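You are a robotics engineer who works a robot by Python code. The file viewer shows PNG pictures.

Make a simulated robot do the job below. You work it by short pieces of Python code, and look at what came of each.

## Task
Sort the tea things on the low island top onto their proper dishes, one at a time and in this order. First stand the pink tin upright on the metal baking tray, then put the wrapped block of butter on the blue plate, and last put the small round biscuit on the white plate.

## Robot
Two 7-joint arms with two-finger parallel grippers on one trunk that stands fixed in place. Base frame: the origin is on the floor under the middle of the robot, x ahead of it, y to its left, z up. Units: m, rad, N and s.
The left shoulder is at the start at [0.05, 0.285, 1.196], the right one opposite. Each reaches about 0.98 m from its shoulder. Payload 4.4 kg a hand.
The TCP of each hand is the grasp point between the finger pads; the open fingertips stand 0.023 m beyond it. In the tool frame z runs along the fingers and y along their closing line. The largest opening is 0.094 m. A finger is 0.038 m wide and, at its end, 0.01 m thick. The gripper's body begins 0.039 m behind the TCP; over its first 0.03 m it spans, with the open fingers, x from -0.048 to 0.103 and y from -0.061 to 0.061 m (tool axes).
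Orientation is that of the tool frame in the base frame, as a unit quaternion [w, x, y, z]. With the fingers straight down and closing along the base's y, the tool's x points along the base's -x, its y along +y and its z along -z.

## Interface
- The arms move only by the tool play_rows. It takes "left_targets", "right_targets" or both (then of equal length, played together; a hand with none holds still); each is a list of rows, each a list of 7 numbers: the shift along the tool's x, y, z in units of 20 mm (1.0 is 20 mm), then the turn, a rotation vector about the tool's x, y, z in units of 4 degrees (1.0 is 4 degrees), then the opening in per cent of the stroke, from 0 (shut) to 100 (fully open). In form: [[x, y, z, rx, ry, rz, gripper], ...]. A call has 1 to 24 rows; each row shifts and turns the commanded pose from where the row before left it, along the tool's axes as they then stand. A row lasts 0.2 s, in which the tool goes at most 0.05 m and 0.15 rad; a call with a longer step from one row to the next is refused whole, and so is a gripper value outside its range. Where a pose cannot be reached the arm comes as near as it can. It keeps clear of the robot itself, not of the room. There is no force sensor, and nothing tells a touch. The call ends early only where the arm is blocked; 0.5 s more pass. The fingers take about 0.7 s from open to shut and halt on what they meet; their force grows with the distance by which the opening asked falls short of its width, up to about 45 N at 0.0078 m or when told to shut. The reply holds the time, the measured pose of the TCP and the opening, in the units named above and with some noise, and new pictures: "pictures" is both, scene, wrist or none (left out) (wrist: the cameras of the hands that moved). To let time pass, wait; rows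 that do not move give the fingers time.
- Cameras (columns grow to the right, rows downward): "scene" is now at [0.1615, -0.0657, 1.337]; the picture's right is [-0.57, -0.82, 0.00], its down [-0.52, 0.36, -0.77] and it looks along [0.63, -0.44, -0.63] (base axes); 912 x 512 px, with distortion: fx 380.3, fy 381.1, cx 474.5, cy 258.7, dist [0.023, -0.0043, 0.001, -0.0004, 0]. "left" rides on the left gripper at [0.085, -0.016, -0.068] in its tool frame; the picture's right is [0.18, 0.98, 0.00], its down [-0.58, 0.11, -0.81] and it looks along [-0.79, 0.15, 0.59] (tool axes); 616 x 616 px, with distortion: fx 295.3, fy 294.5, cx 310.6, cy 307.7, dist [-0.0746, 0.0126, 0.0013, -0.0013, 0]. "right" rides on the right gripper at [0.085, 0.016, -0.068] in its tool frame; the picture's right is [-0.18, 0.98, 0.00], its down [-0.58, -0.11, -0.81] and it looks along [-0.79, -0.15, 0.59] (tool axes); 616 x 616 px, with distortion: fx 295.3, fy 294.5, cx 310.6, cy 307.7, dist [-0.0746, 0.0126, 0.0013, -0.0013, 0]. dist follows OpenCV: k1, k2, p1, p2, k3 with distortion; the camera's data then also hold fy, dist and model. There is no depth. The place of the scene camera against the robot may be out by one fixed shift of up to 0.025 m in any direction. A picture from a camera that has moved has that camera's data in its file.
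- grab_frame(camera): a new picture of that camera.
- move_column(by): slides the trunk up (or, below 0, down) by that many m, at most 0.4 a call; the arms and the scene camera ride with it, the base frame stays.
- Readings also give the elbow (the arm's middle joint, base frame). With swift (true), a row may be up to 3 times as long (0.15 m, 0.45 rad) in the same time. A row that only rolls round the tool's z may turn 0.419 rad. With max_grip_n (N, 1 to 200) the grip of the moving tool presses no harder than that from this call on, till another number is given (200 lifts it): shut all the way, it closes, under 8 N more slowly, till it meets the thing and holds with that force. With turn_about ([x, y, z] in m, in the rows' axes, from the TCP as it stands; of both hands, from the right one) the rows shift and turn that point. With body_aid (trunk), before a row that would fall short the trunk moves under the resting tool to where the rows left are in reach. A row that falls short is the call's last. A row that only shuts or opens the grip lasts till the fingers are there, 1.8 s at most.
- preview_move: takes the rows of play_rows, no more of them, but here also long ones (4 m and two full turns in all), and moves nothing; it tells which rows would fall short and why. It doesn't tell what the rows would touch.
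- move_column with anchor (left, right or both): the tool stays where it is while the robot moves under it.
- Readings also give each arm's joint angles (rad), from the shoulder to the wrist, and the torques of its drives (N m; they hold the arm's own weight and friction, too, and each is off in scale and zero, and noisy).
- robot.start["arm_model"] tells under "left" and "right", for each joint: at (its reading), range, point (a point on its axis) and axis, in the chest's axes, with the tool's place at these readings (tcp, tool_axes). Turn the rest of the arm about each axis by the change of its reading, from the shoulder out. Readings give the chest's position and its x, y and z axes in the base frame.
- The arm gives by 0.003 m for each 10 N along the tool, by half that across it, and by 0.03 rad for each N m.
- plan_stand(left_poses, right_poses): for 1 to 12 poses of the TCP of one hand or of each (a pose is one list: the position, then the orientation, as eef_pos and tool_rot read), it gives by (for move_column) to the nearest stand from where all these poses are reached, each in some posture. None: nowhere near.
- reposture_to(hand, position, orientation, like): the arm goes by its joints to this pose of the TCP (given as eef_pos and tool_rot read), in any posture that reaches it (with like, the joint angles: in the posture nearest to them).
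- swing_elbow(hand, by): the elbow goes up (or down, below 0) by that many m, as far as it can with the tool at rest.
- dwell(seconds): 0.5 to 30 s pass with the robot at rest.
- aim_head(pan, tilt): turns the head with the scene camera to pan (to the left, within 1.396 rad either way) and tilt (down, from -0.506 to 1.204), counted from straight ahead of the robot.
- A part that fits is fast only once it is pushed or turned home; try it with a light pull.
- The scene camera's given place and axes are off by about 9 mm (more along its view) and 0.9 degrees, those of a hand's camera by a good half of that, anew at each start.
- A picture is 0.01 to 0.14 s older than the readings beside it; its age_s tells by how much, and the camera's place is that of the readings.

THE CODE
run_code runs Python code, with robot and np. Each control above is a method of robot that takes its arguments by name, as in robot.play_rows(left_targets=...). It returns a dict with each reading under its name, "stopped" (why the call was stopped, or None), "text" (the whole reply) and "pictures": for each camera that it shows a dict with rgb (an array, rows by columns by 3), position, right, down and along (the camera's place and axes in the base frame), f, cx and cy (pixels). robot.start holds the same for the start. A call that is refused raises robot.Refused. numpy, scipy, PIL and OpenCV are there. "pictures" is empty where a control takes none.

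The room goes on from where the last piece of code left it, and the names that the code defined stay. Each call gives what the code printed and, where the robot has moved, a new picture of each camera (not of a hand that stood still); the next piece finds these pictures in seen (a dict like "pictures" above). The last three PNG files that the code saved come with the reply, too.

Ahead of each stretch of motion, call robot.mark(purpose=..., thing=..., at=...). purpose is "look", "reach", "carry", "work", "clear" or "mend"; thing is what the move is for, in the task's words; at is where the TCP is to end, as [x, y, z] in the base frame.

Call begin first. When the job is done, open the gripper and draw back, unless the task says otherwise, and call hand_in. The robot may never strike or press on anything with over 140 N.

Request:
begin()

```text
The code runs in /workdir/runs/start0.
clock: 0.0
left_eef_pos: [0.5837, -0.0717, 1.0983]
left_tool_rot: [0.0, 0.0, 1.0, 0.0]
left_opening: 0.0941
left_joint angles: [1.312, 0.009, -1.065, 1.426, 1.21, -2.011, 1.269]
left_joint torques: [28.19, -2.43, 11.0, 3.52, 0.27, -0.13, -0.5]
left_elbow: [0.4582, 0.2707, 1.0953]
right_eef_pos: [0.3323, -0.487, 1.115]
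right_tool_rot: [0.0, 0.0, 1.0, 0.0]
right_opening: 0.0939
right_joint angles: [-0.302, 1.325, 0.698, 2.34, 1.669, -2.011, 0.67]
right_joint torques: [6.82, 16.06, 11.44, 0.33, -0.12, -0.31, -0.14]
right_elbow: [0.0358, -0.693, 1.1026]
trunk travel left (down, up): [-0.275, 0.288]
chest position: [0.0001, 0.0008, 1.196]
chest axes: [[1.0, -0.0004, 0.0], [0.0004, 1.0, 0.0], [0.0, 0.0, 1.0]]
head pan, tilt: [-0.609, 0.686]
at 0 s; pictures: scene, right, left
```

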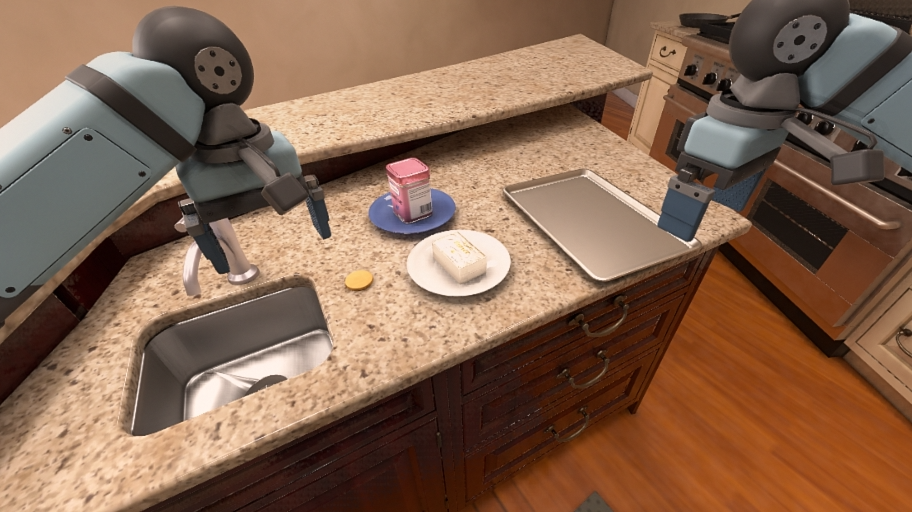

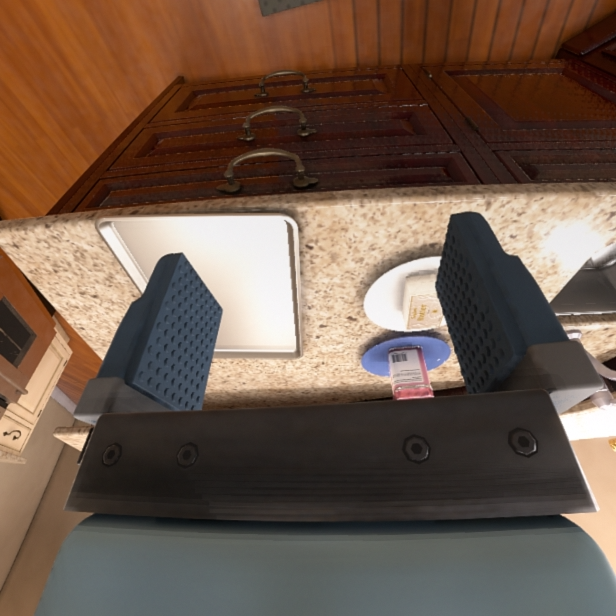

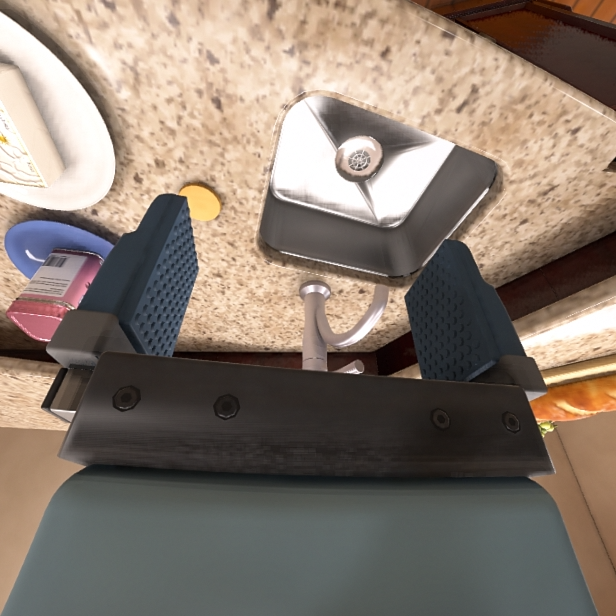

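```python
import numpy as np, cv2
from PIL import Image
S=robot.start
print(S.keys())
for k,v in S['pictures'].items():
    print(k,{a:(b if a!='rgb' else b.shape) for a,b in v.items()})
print(S['arm_model'])
print(S['text'])
def crop(p,box,s,name):
    im=Image.fromarray(p['rgb']).crop(box)
    im=im.resize((im.width*s,im.height*s),Image.BICUBIC); im.save(name)
crop(S['pictures']['scene'],(330,140,530,310),6,'a.png')
crop(S['pictures']['right'],(340,240,480,410),6,'b.png')
crop(S['pictures']['left'],(0,0,240,360),4,'c.png')
```

```text
dict_keys(['stopped', 'text', 'clock', 'left_eef_pos', 'left_tool_rot', 'left_opening', 'left_joint angles', 'left_joint torques', 'left_elbow', 'right_eef_pos', 'right_tool_rot', 'right_opening', 'right_joint angles', 'right_joint torques', 'right_elbow', 'trunk travel left (down, up)', 'chest position', 'chest axes', 'head pan, tilt', 'pictures', 'arm_model'])
scene {'position': array([ 0.1615, -0.0657,  1.337 ]), 'right': array([-0.5728, -0.8197,  0.    ]), 'down': array([-0.5194,  0.363 , -0.7736]), 'along': array([ 0.6341, -0.4431, -0.6337]), 'f': 380.3, 'cx': 474.5, 'cy': 258.7, 'fy': 381.1, 'dist': array([ 0.023 , -0.0043,  0.001 , -0.0004,  0.    ]), 'model': 'radial', 'age_s': 0.02, 'rgb': (512, 912, 3)}
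right {'position': array([ 0.2478, -0.4701,  1.183 ]), 'right': array([1.853e-01, 9.827e-01, 8.000e-04]), 'down': array([ 0.5819, -0.1104,  0.8057]), 'along': array([ 0.7919, -0.1488, -0.5923]), 'f': 295.3, 'cx': 310.6, 'cy': 307.7, 'fy': 294.5, 'dist': array([-0.0746,  0.0126,  0.0013, -0.0013,  0.    ]), 'model': 'radial', 'age_s': 0.023, 'rgb': (616, 616, 3)}
left {'position': array([ 0.5   , -0.0887,  1.1652]), 'right': array([-0.1848,  0.9828,  0.0017]), 'down': array([0.5808, 0.1078, 0.8069]), 'along': array([ 0.7929,  0.1501, -0.5907]), 'f': 295.3, 'cx': 310.6, 'cy': 307.7, 'fy': 294.5, 'dist': array([-0.0746,  0.0126,  0.0013, -0.0013,  0.    ]), 'model': 'radial', 'age_s': 0.02, 'rgb': (616, 616, 3)}
{'left': {'at': [1.31196, 0.0089, -1.06448, 1.42593, 1.20899, -2.0101, 1.26868], 'range': [[-1.15192, 2.96706], [-0.40143, 2.56563], [-2.56563, 2.56563], [0.03491, 2.51327], [-2.86234, 2.86234], [-2.00713, 2.00713], [-3.00197, 3.00197]], 'point': [[0.05, 0.2094, 0.0], [0.05, 0.285, 0.0], [0.1718, 0.2861, -0.0322], [0.4586, 0.2713, -0.0981], [0.5119, 0.1634, -0.0501], [0.5853, -0.0716, 0.0654], [0.5853, -0.0716, 0.0104]], 'axis': [[0.0, -1.0, 0.0], [0.2559, 0.0, 0.9667], [-0.9667, -0.009, 0.2559], [-0.2196, -0.4849, -0.8465], [-0.2699, 0.864, -0.425], [-0.9545, -0.2981, 0.0001], [0.0002, -0.0003, 1.0]], 'slides': [False, False, False, False, False, False, False], 'tcp': [0.5853, -0.0716, -0.0966], 'tool_axes': [[-1.0, -0.0006, 0.0002], [-0.0006, 1.0, 0.0003], [-0.0002, 0.0003, -1.0]]}, 'right': {'at': [-0.30229, 1.32436, 0.69743, 2.34049, 1.66766, -2.0101, 0.67073], 'range': [[-1.15192, 2.96706], [-0.40143, 2.56563], [-2.56563, 2.56563], [0.03491, 2.51327], [-2.86234, 2.86234], [-2.00713, 2.00713], [-3.00197, 3.00197]], 'point': [[0.05, -0.2094, 0.0], [0.05, -0.285,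 0.0], [0.0408, -0.4072, -0.0293], [0.0378, -0.6954, -0.0905], [0.1403, -0.6396, -0.0343], [0.3332, -0.4866, 0.0813], [0.3332, -0.4866, 0.0263]], 'axis': [[0.0, -1.0, 0.0], [-0.9547, 0.0, 0.2977], [-0.0726, -0.9698, -0.2329], [-0.3918, -0.187, 0.9009], [0.7092, 0.5623, 0.4252], [0.6213, -0.7836, 0.0001], [0.0, -0.0001, -1.0]], 'slides': [False, False, False, False, False, False, False], 'tcp': [0.3332, -0.4866, -0.0807], 'tool_axes': [[-1.0, 0.0004, 0.0], [0.0004, 1.0, -0.0001], [0.0, -0.0001, -1.0]]}}
clock: 0.0
left_eef_pos: [0.5837, -0.0717, 1.0983]
left_tool_rot: [0.0, 0.0, 1.0, 0.0]
left_opening: 0.0941
left_joint angles: [1.312, 0.009, -1.065, 1.426, 1.21, -2.011, 1.269]
left_joint torques: [28.19, -2.43, 11.0, 3.52, 0.27, -0.13, -0.5]
left_elbow: [0.4582, 0.2707, 1.0953]
right_eef_pos: [0.3323, -0.487, 1.115]
right_tool_rot: [0.0, 0.0, 1.0, 0.0]
right_opening: 0.0939
right_joint angles: [-0.302, 1.325, 0.698, 2.34, 1.669, -2.011, 0.67]
right_joint torques: [6.82, 16.06, 11.44, 0.33, -0.12, -0.31, -0.14]
right_elbow: [0.0358, -0.693, 1.1026]
trunk travel left (down, up): [-0.275, 0.288]
chest position: [0.0001, 0.0008, 1.196]
chest axes: [[1.0, -0.0004, 0.0], [0.0004, 1.0, 0.0], [0.0, 0.0, 1.0]]
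head pan, tilt: [-0.609, 0.686]
at 0 s; pictures: a.png, b.png, c.png
```

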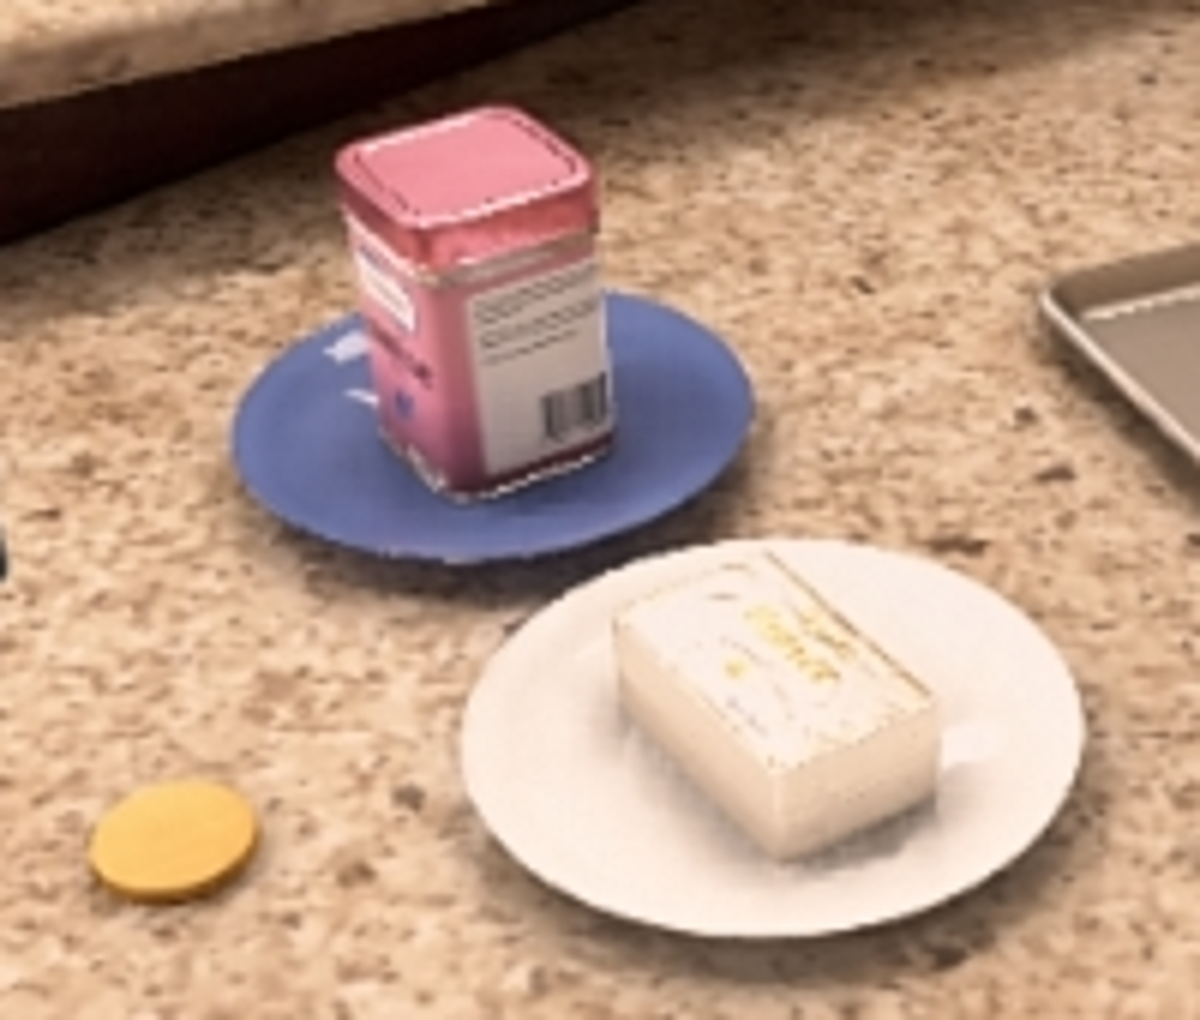

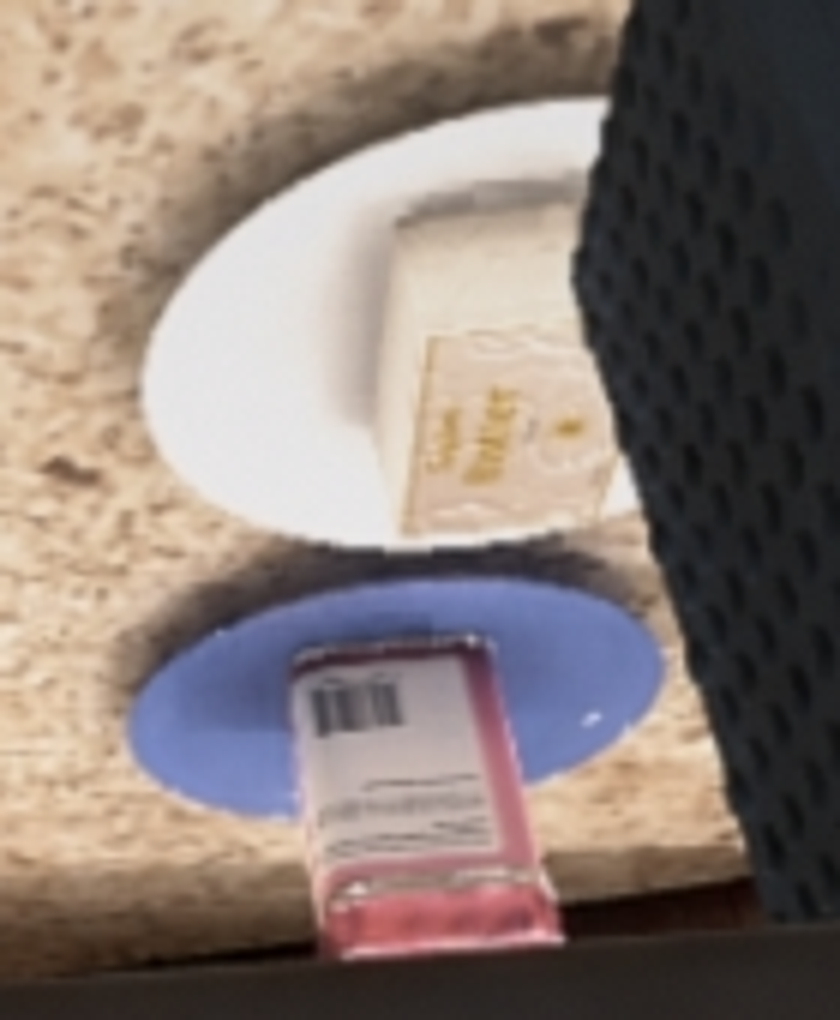

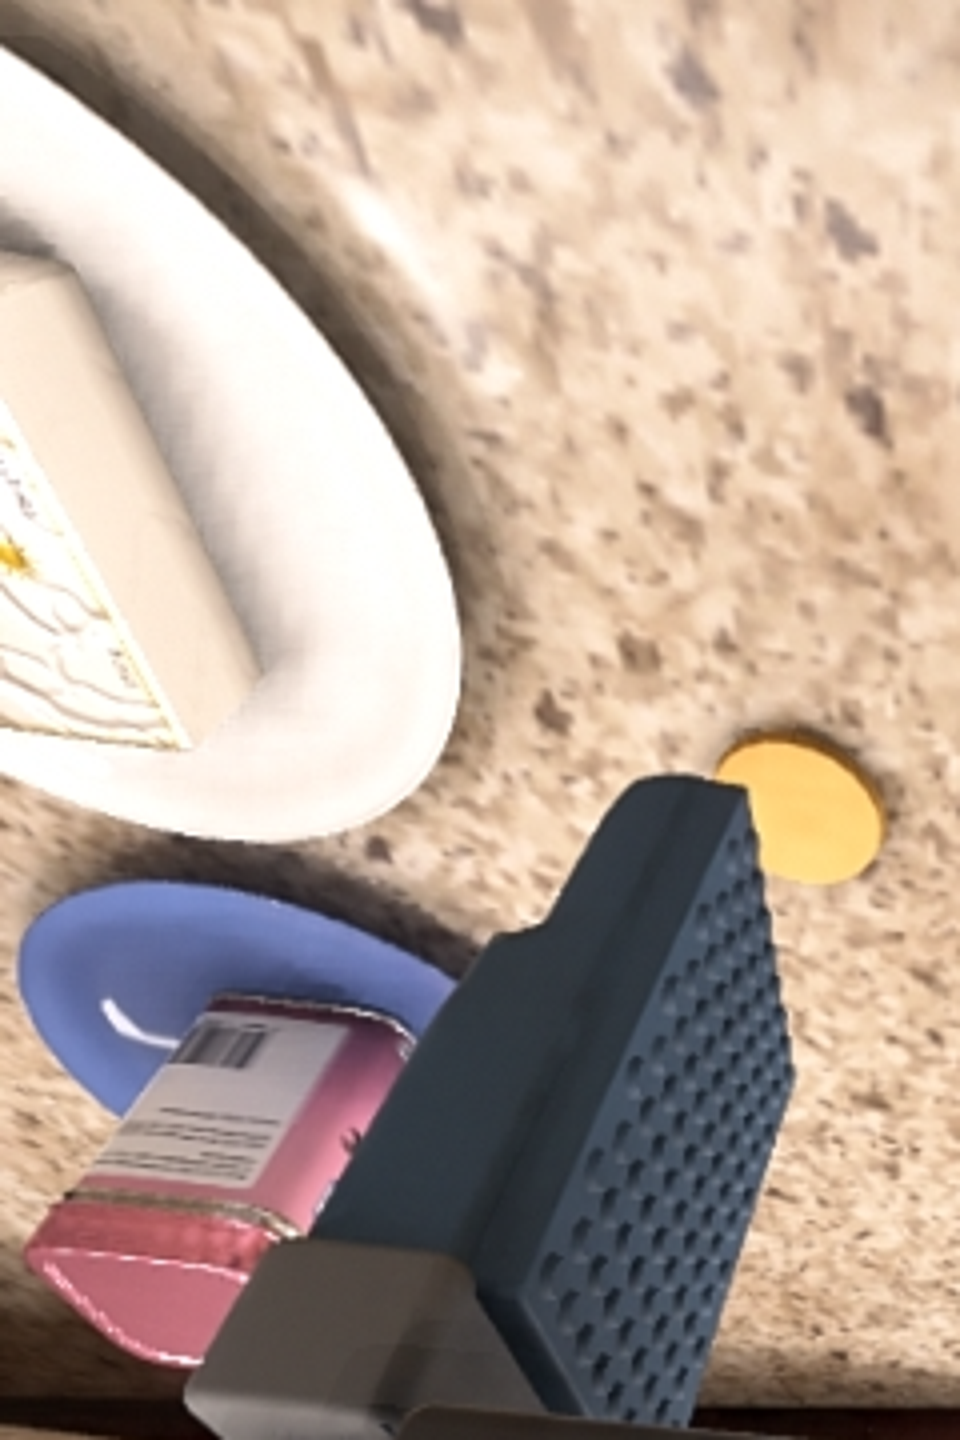

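```python
from scipy.spatial.transform import Rotation as Rot
from scipy.optimize import least_squares
def KK(p): return np.array([[p['f'],0,p['cx']],[0,p['fy'],p['cy']],[0,0,1]])
def RR(p): return np.array([p['right'],p['down'],p['along']]).T
def ray(p,uv):
    n=cv2.undistortPointsIter(np.array([[uv]],float),KK(p),np.array(p['dist'],float),None,None,(3,100,1e-10))[0,0]
    d=RR(p)@np.array([n[0],n[1],1]); return np.array(p['position']),d/np.linalg.norm(d)
def onz(p,uv,z):
    o,d=ray(p,uv); return o+d*(z-o[2])/d[2]
def proj(p,X):
    X=np.atleast_2d(np.array(X,float)); c=(X-p['position'])@RR(p)
    return cv2.projectPoints(c,np.zeros(3),np.zeros(3),KK(p),np.array(p['dist'],float))[0][:,0]
def tri(obs):
    A=np.zeros((3,3));b=np.zeros(3);rs=[]
    for p,uv in obs:
        o,d=ray(p,uv);M=np.eye(3)-np.outer(d,d);A+=M;b+=M@o;rs.append((o,M))
    X=np.linalg.solve(A,b); return X.round(4),[round(float(np.linalg.norm(M@(X-o))),4) for o,M in rs]
P0=S['pictures'];sc,ri,le=P0['scene'],P0['right'],P0['left']
fa=lambda x,y:(330+(x+.5)/6-.5,140+(y+.5)/6-.5)
fb=lambda x,y:(340+(x+.5)/6-.5,240+(y+.5)/6-.5)
fc=lambda x,y:((x+.5)/4-.5,(y+.5)/4-.5)
print('biscuit',tri([(sc,fa(174,836)),(le,fc(800,812))]))
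print('butter top far-left',tri([(sc,fa(614,618)),(le,fc(188,748)),(ri,fb(597,525))]))
print('butter top far-right',tri([(sc,fa(765,548)),(ri,fb(402,537))]))
print('butter top near-right',tri([(sc,fa(937,700)),(ri,fb(425,337))]))
print('butter bot near-right',tri([(sc,fa(935,795)),(ri,fb(397,225))]))
print('butter bot near-left',tri([(sc,fa(783,862)),(le,fc(72,262))]))
print('butter bot far-left',tri([(sc,fa(620,700)),(le,fc(260,675))]))
print('barcode',tri([(sc,fa(574,407)),(le,fc(218,1046)),(ri,fb(357,707))]))
print('label top left',tri([(sc,fa(467,297)),(le,fc(258,1187)),(ri,fb(500,848))]))
print('label bot left',tri([(sc,fa(488,476)),(le,fc(346,1022)),(ri,fb(462,657))]))
print('dark spot',tri([(sc,fa(408,797)),(le,fc(551,712))]))
print('dark spot2',tri([(sc,fa(955,543)),(ri,fb(70,468))]))
crop(sc,(480,150,760,300),4,'a.png')
crop(ri,(60,180,340,390),4,'b.png')
```

```text
biscuit (array([ 0.751 , -0.1942,  0.8262]), [0.0037, 0.0037])
butter top far-left (array([ 0.6987, -0.3298,  0.9024]), [0.0119, 0.0074, 0.0126])
butter top far-right (array([ 0.6823, -0.3873,  0.9158]), [0.0075, 0.0075])
butter top near-right (array([ 0.5906, -0.3882,  0.9144]), [0.0088, 0.0088])
butter bot near-right (array([ 0.5908, -0.3877,  0.8774]), [0.0094, 0.0094])
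butter bot near-left (array([ 0.6165, -0.348 ,  0.8343]), [0.0032, 0.0032])
butter bot far-left (array([ 0.7224, -0.3499,  0.8315]), [0.0018, 0.0018])
barcode (array([ 0.83  , -0.389 ,  0.8911]), [0.0094, 0.0077, 0.011])
label top left (array([ 0.8315, -0.3514,  0.9469]), [0.0096, 0.0091, 0.0107])
label bot left (array([ 0.8257, -0.3498,  0.8777]), [0.0091, 0.0075, 0.011])
dark spot (array([ 0.7291, -0.2692,  0.8217]), [0.0025, 0.0025])
dark spot2 (array([ 0.6991, -0.4778,  0.8706]), [0.0066, 0.0066])
at 0 s; pictures: a.png, b.png
```

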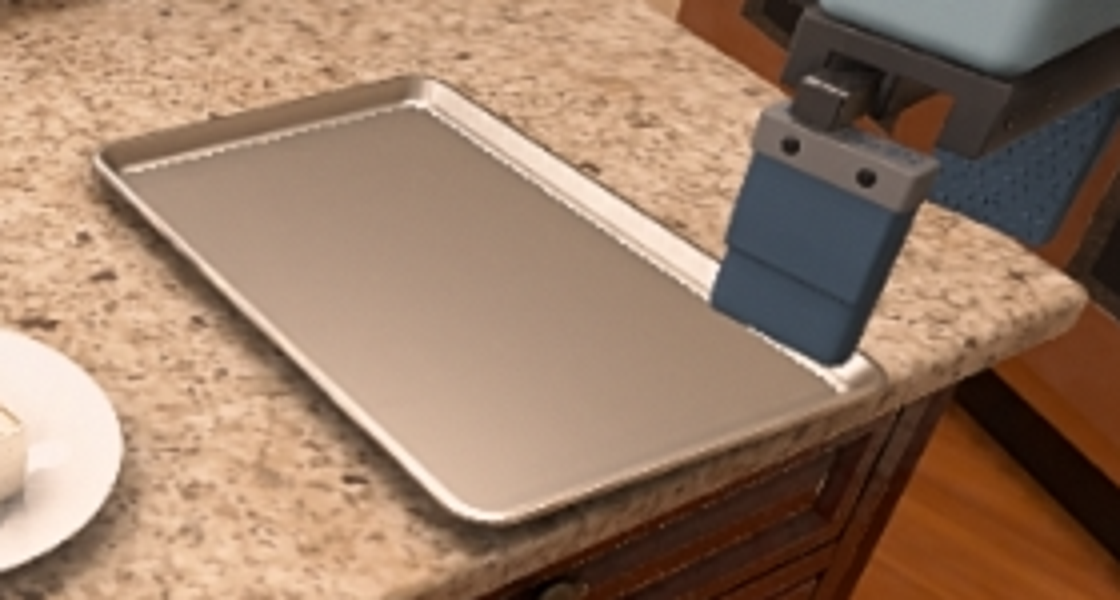

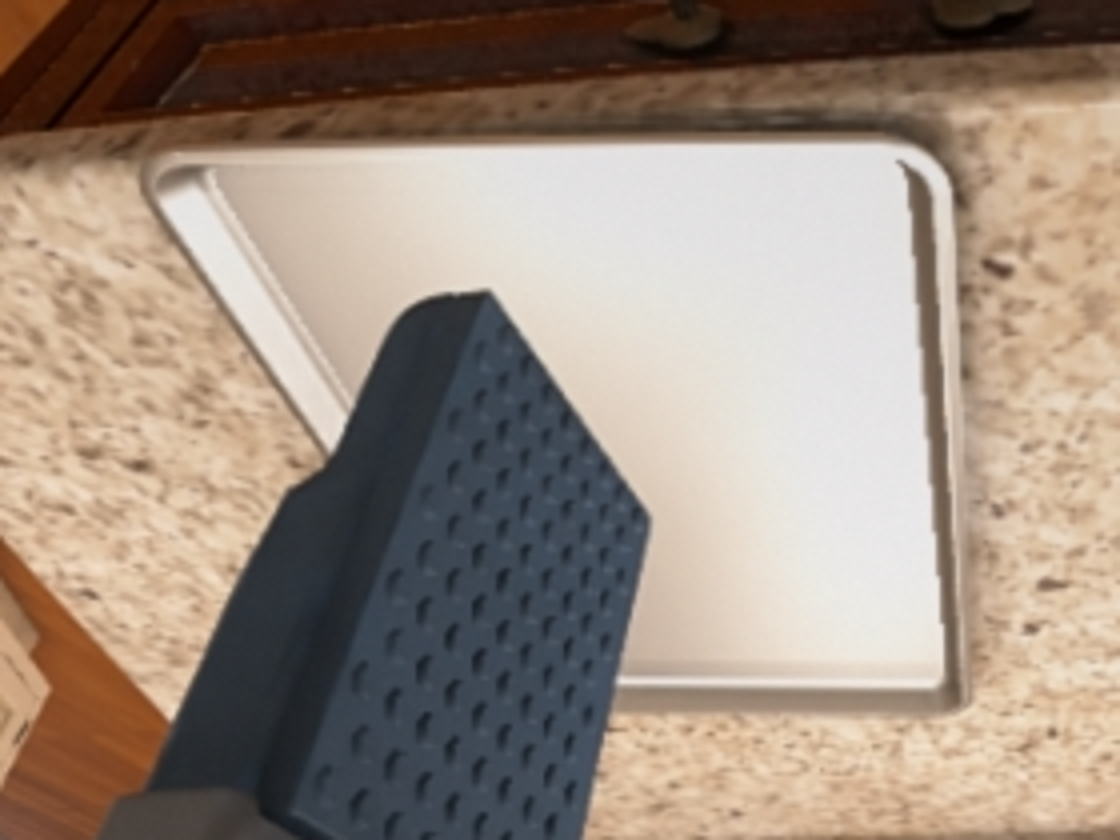

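```python
def ortho(p,z,xr=(0.35,1.1),yr=(-0.95,0.15),res=0.001):
    xs=np.arange(xr[1],xr[0],-res);ys=np.arange(yr[1],yr[0],-res)
    Y,X=np.meshgrid(ys,xs);Pw=np.stack([X,Y,np.full_like(X,z)],-1).reshape(-1,3)
    c=(Pw-p['position'])@RR(p); zz=np.maximum(c[:,2],1e-3);x=c[:,0]/zz;y=c[:,1]/zz
    k1,k2,p1,p2,k3=p['dist'];r2=x*x+y*y;f=1+k1*r2+k2*r2*r2
    u=(x*f+2*p1*x*y+p2*(r2+2*x*x))*p['f']+p['cx'];v=(y*f+p1*(r2+2*y*y)+2*p2*x*y)*p['fy']+p['cy']
    u[(r2>4)|(c[:,2]<0.01)]=-10
    return cv2.remap(p['rgb'],u.reshape(X.shape).astype('f4'),v.reshape(X.shape).astype('f4'),cv2.INTER_CUBIC)
for n,p in zip('abc',(sc,ri,le)): Image.fromarray(ortho(p,0.85)).save(n+'.png')
```

```text
at 0 s; pictures: a.png, b.png, c.png
```

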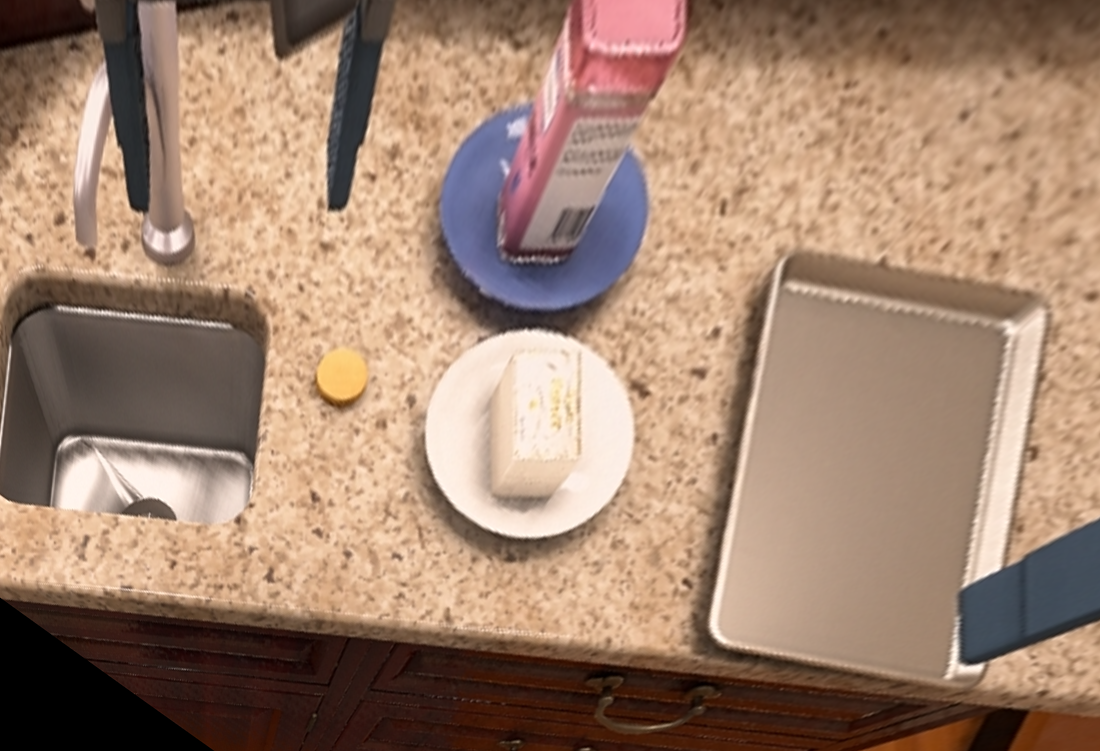

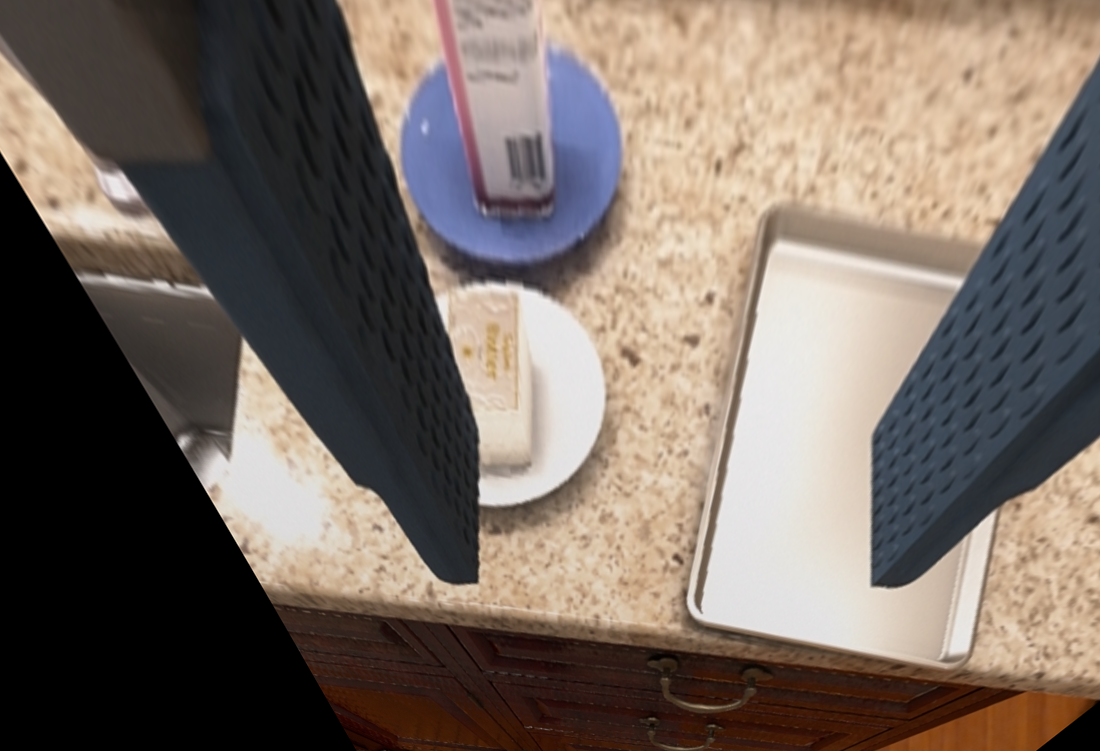

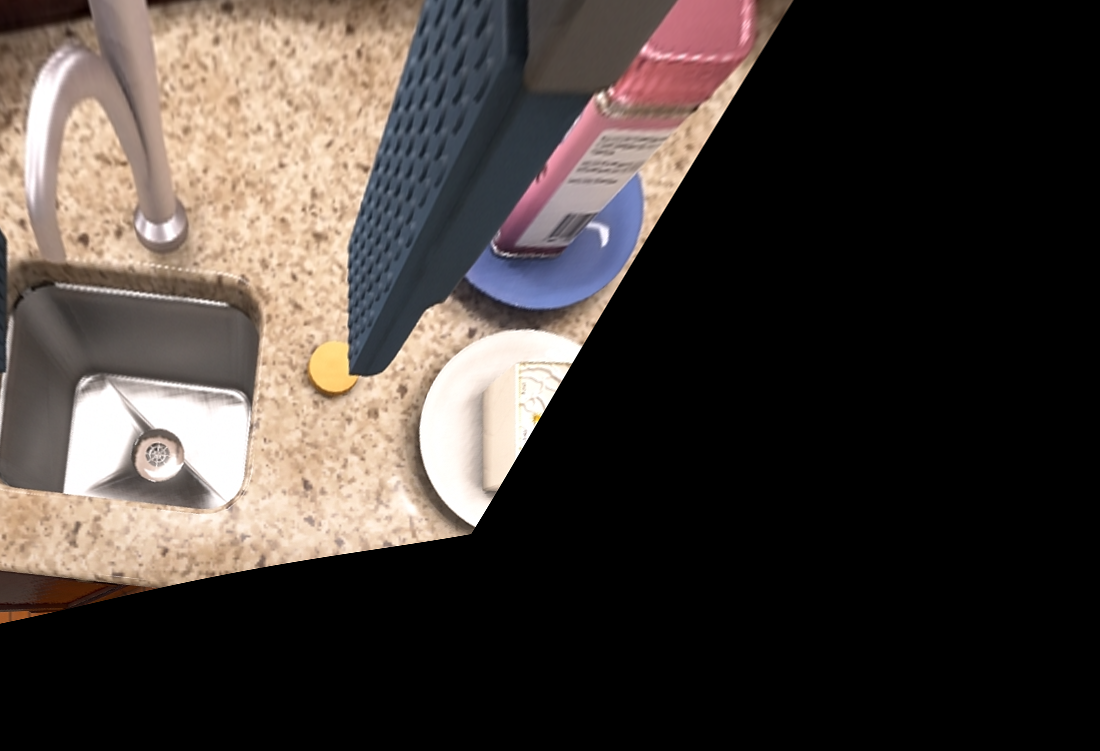

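```python
def gray(im):
    g=cv2.cvtColor(im,cv2.COLOR_RGB2GRAY).astype('f4')
    return cv2.GaussianBlur(g,(0,0),1.5)-cv2.GaussianBlur(g,(0,0),8)
def cmask(im):
    h=cv2.cvtColor(cv2.GaussianBlur(im,(0,0),2.5),cv2.COLOR_RGB2HSV)
    return ((h[...,0]>=7)&(h[...,0]<=22)&(h[...,1]>28)&(h[...,1]<135)&(h[...,2]>90))
def match(pa,pb,z,xr=(0.35,1.1),yr=(-0.95,0.15),res=0.001,w=22,s=70,step=22,th=0.6,excl=None):
    A=ortho(pa,z,xr,yr,res);B=ortho(pb,z,xr,yr,res);ga,gb=gray(A),gray(B);ma,mb=cmask(A),cmask(B)
    out=[]
    for i in range(w,A.shape[0]-w,step):
        for j in range(w,A.shape[1]-w,step):
            if ma[i-w:i+w+1,j-w:j+w+1].mean()<0.97: continue
            Xa=np.array([xr[1]-i*res,yr[1]-j*res,z])
            if excl is not None and excl(Xa): continue
            T=ga[i-w:i+w+1,j-w:j+w+1]
            if T.std()<2.5: continue
            i0,j0=max(0,i-w-s),max(0,j-w-s)
            W=gb[i0:i+w+s+1,j0:j+w+s+1]
            r=cv2.matchTemplate(W,T,cv2.TM_CCOEFF_NORMED)
            _,m,_,(x,y)=cv2.minMaxLoc(r)
            if m<th or x==0 or y==0 or x==r.shape[1]-1 or y==r.shape[0]-1: continue
            dx=0.5*(r[y,x-1]-r[y,x+1])/(r[y,x-1]-2*m+r[y,x+1]);dy=0.5*(r[y-1,x]-r[y+1,x])/(r[y-1,x]-2*m+r[y+1,x])
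            ib,jb=i0+y+w,j0+x+w
            if mb[ib-w:ib+w+1,jb-w:jb+w+1].mean()<0.9: continue
            Xb=np.array([xr[1]-(ib+dy)*res,yr[1]-(jb+dx)*res,z])
            out.append((proj(pa,Xa)[0],proj(pb,Xb)[0],Xa,Xb,m))
    return out
def excl(X):
    return X[0]<0.50+0.11*X[1]+0.02 or (X[1]<-0.56 and X[0]<0.86) or (X[1]>-0.13 and 0.57<X[0]<0.84)
m_sr=match(sc,ri,0.85,excl=excl);m_sl=match(sc,le,0.85,excl=excl)
for m in (m_sr,m_sl):
    print(len(m))
    for q in m[::max(1,len(m)//25)]: print(q[2][:2].round(3),(q[3]-q[2])[:2].round(4),round(q[4],2))
crop(ri,(120,200,260,340),7,'a.png');crop(ri,(400,190,540,330),7,'b.png')
crop(sc,(160,160,350,290),6,'c.png')
```

```text
212
[ 1.056 -0.752] [-0.0161 -0.062 ] 0.62
[ 1.012 -0.576] [0.0476 0.0039] 0.77
[ 1.012 -0.752] [ 0.044  -0.0021] 0.81
[ 0.99  -0.246] [0.0526 0.0154] 0.65
[ 0.99  -0.664] [0.0437 0.0008] 0.86
[ 0.99 -0.84] [ 0.0398 -0.0043] 0.87
[ 0.968 -0.62 ] [0.0441 0.0029] 0.88
[ 0.968 -0.796] [ 0.04   -0.0033] 0.94
[ 0.946 -0.598] [0.042  0.0035] 0.78
[ 0.946 -0.774] [ 0.0391 -0.0019] 0.9
[ 0.924 -0.576] [0.0415 0.0041] 0.91
[ 0.924 -0.752] [ 0.0382 -0.0005] 0.86
[ 0.902 -0.576] [0.0407 0.0047] 0.93
[ 0.902 -0.752] [ 0.0374 -0.0006] 0.84
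[ 0.88  -0.598] [0.0393 0.0043] 0.89
[ 0.88  -0.774] [ 0.0354 -0.0007] 0.85
[ 0.836 -0.532] [0.0385 0.0071] 0.9
[ 0.792 -0.554] [0.0354 0.0066] 0.93
[ 0.748 -0.532] [0.0332 0.0076] 0.96
[ 0.704 -0.554] [0.032  0.0074] 0.93
[ 0.638 -0.532] [0.0289 0.0085] 0.93
[ 0.572 -0.466] [0.0272 0.0114] 0.65
[ 0.55  -0.466] [0.0264 0.0113] 0.96
[ 0.528 -0.4  ] [0.0263 0.0134] 0.92
[ 0.506 -0.158] [0.0281 0.0235] 0.73
[ 0.506 -0.422] [0.0253 0.0129] 0.97
[ 0.484 -0.444] [0.024  0.0123] 0.97
118
[ 1.056 -0.048] [0.0103 0.0058] 0.83
[ 1.034 -0.07 ] [0.0101 0.0054] 0.97
[ 1.012 -0.07 ] [0.0103 0.0055] 0.96
[ 1.012 -0.158] [0.0082 0.006 ] 0.78
[ 0.99  -0.092] [0.0102 0.0058] 0.98
[ 0.968 -0.048] [0.0111 0.0057] 0.92
[ 0.968 -0.136] [0.0094 0.0061] 0.98
[ 0.946 -0.114] [0.0101 0.0061] 0.98
[ 0.924 -0.092] [0.0106 0.0061] 0.97
[ 0.902 -0.07 ] [0.0114 0.0062] 0.98
[ 0.88  -0.048] [0.0108 0.0064] 0.94
[ 0.88  -0.136] [0.0105 0.0066] 0.97
[ 0.858 -0.07 ] [0.0117 0.0064] 0.97
[ 0.858 -0.158] [0.0102 0.0068] 0.98
[ 0.836 -0.18 ] [0.0103 0.0075] 0.82
[ 0.792 -0.136] [0.0112 0.0067] 0.98
[ 0.77  -0.158] [0.011  0.0072] 0.99
[ 0.704 -0.136] [0.0117 0.0074] 0.98
[ 0.66  -0.136] [0.012  0.0072] 0.84
[ 0.66  -0.224] [0.0111 0.0082] 0.99
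[ 0.638 -0.18 ] [0.0117 0.0079] 0.98
[ 0.616 -0.136] [0.0121 0.0077] 0.96
[ 0.616 -0.224] [0.0114 0.0083] 0.97
[ 0.594 -0.18 ] [0.0119 0.008 ] 0.99
[ 0.572 -0.136] [0.0122 0.0079] 0.98
[ 0.572 -0.224] [0.0118 0.0085] 0.89
[0.55  0.062] [0.0134 0.0088] 0.99
[ 0.55  -0.026] [0.0128 0.0082] 0.87
[ 0.55  -0.136] [0.0129 0.0082] 0.61
[ 0.528 -0.004] [0.013  0.0084] 0.95
at 0 s; pictures: a.png, b.png, c.png
```

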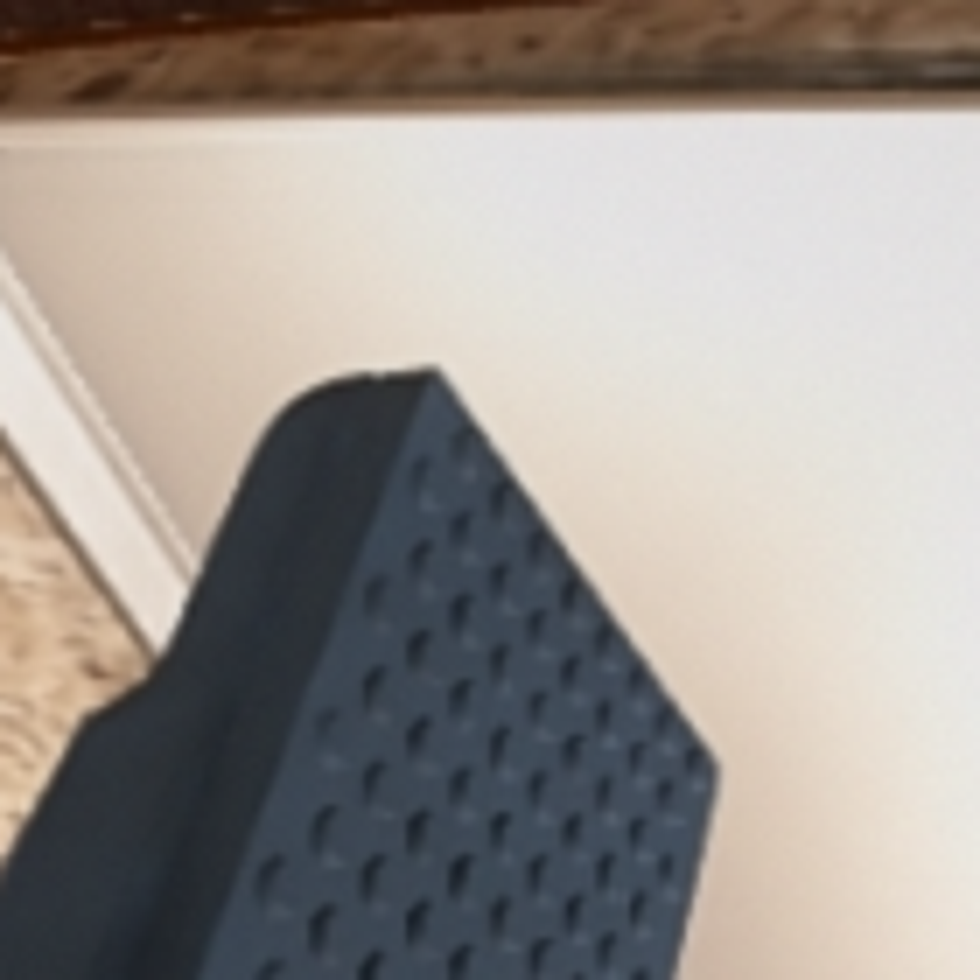

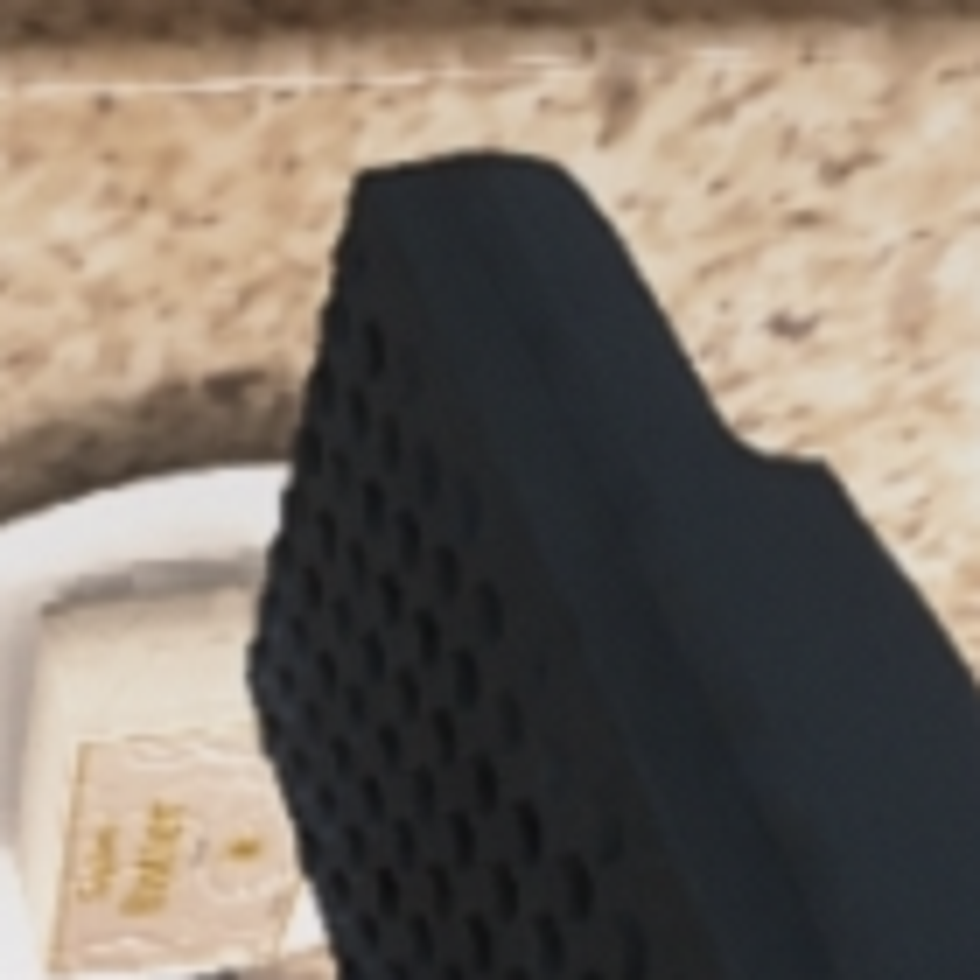

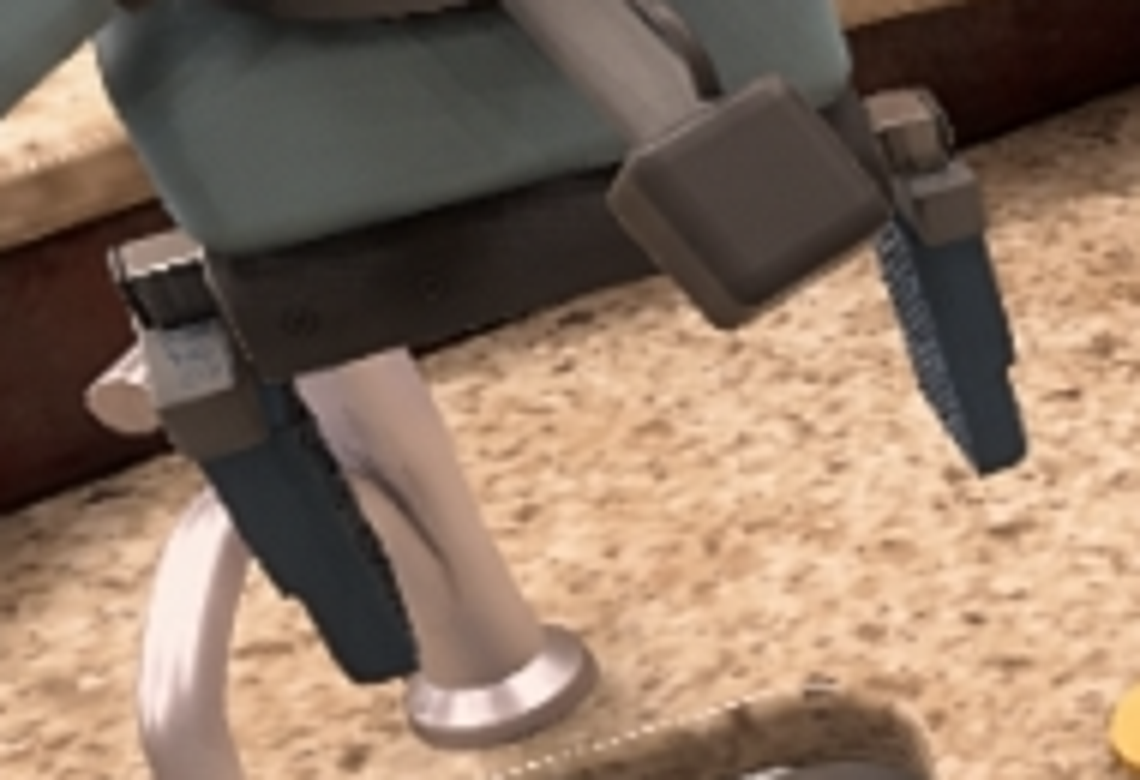

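```python
def Q(q): return Rot.from_quat([q[1],q[2],q[3],q[0]])
def pose(r,h): return np.array(r[h+'_eef_pos']),Q(r[h+'_tool_rot']).as_matrix()
tips=np.array([[0.019,-0.047,0.023],[-0.019,-0.047,0.023],[0.019,0.047,0.023],[-0.019,0.047,0.023]])
for h,p in (('right',ri),('left',le)):
    t,R=pose(S,h); W=tips@R.T+t
    print(h,proj(p,W).round(1),proj(sc,W).round(1))
    print('cam in tool',R.T@(p['position']-t))
print([(120+(x+.5)/7-.5,200+(y+.5)/7-.5) for x,y in [(437,366),(720,765)]],[(400+(x+.5)/7-.5,190+(y+.5)/7-.5) for x,y in [(355,174),(246,670)]])
print([(160+(x+.5)/6-.5,160+(y+.5)/6-.5) for x,y in [(981,477),(920,385),(417,673)]])
crop(le,(110,180,250,320),7,'a.png');crop(le,(380,220,520,360),7,'b.png')
crop(sc,(640,140,780,260),7,'c.png')
```

```text
right [[182.8 237.1]
 [222.4 295.6]
 [428.9 198.5]
 [418.6 271.4]] [[722.5 209.2]
 [692.5 196.1]
 [675.9 235.7]
 [645.8 219.8]]
cam in tool [ 0.0845  0.0169 -0.068 ]
left [[190.3 197.8]
 [201.3 271.6]
 [439.4 236.8]
 [399.5 295.6]] [[313.5 236.2]
 [304.  221.3]
 [222.6 266.4]
 [217.1 248.2]]
cam in tool [ 0.0837 -0.017  -0.0669]
[(182.0, 251.85714285714286), (222.42857142857144, 308.8571428571429)] [(450.2857142857143, 214.42857142857142), (434.7142857142857, 285.2857142857143)]
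[(323.08333333333337, 239.08333333333331), (312.91666666666663, 223.75), (229.08333333333331, 271.75)]
at 0 s; pictures: a.png, b.png, c.png
```

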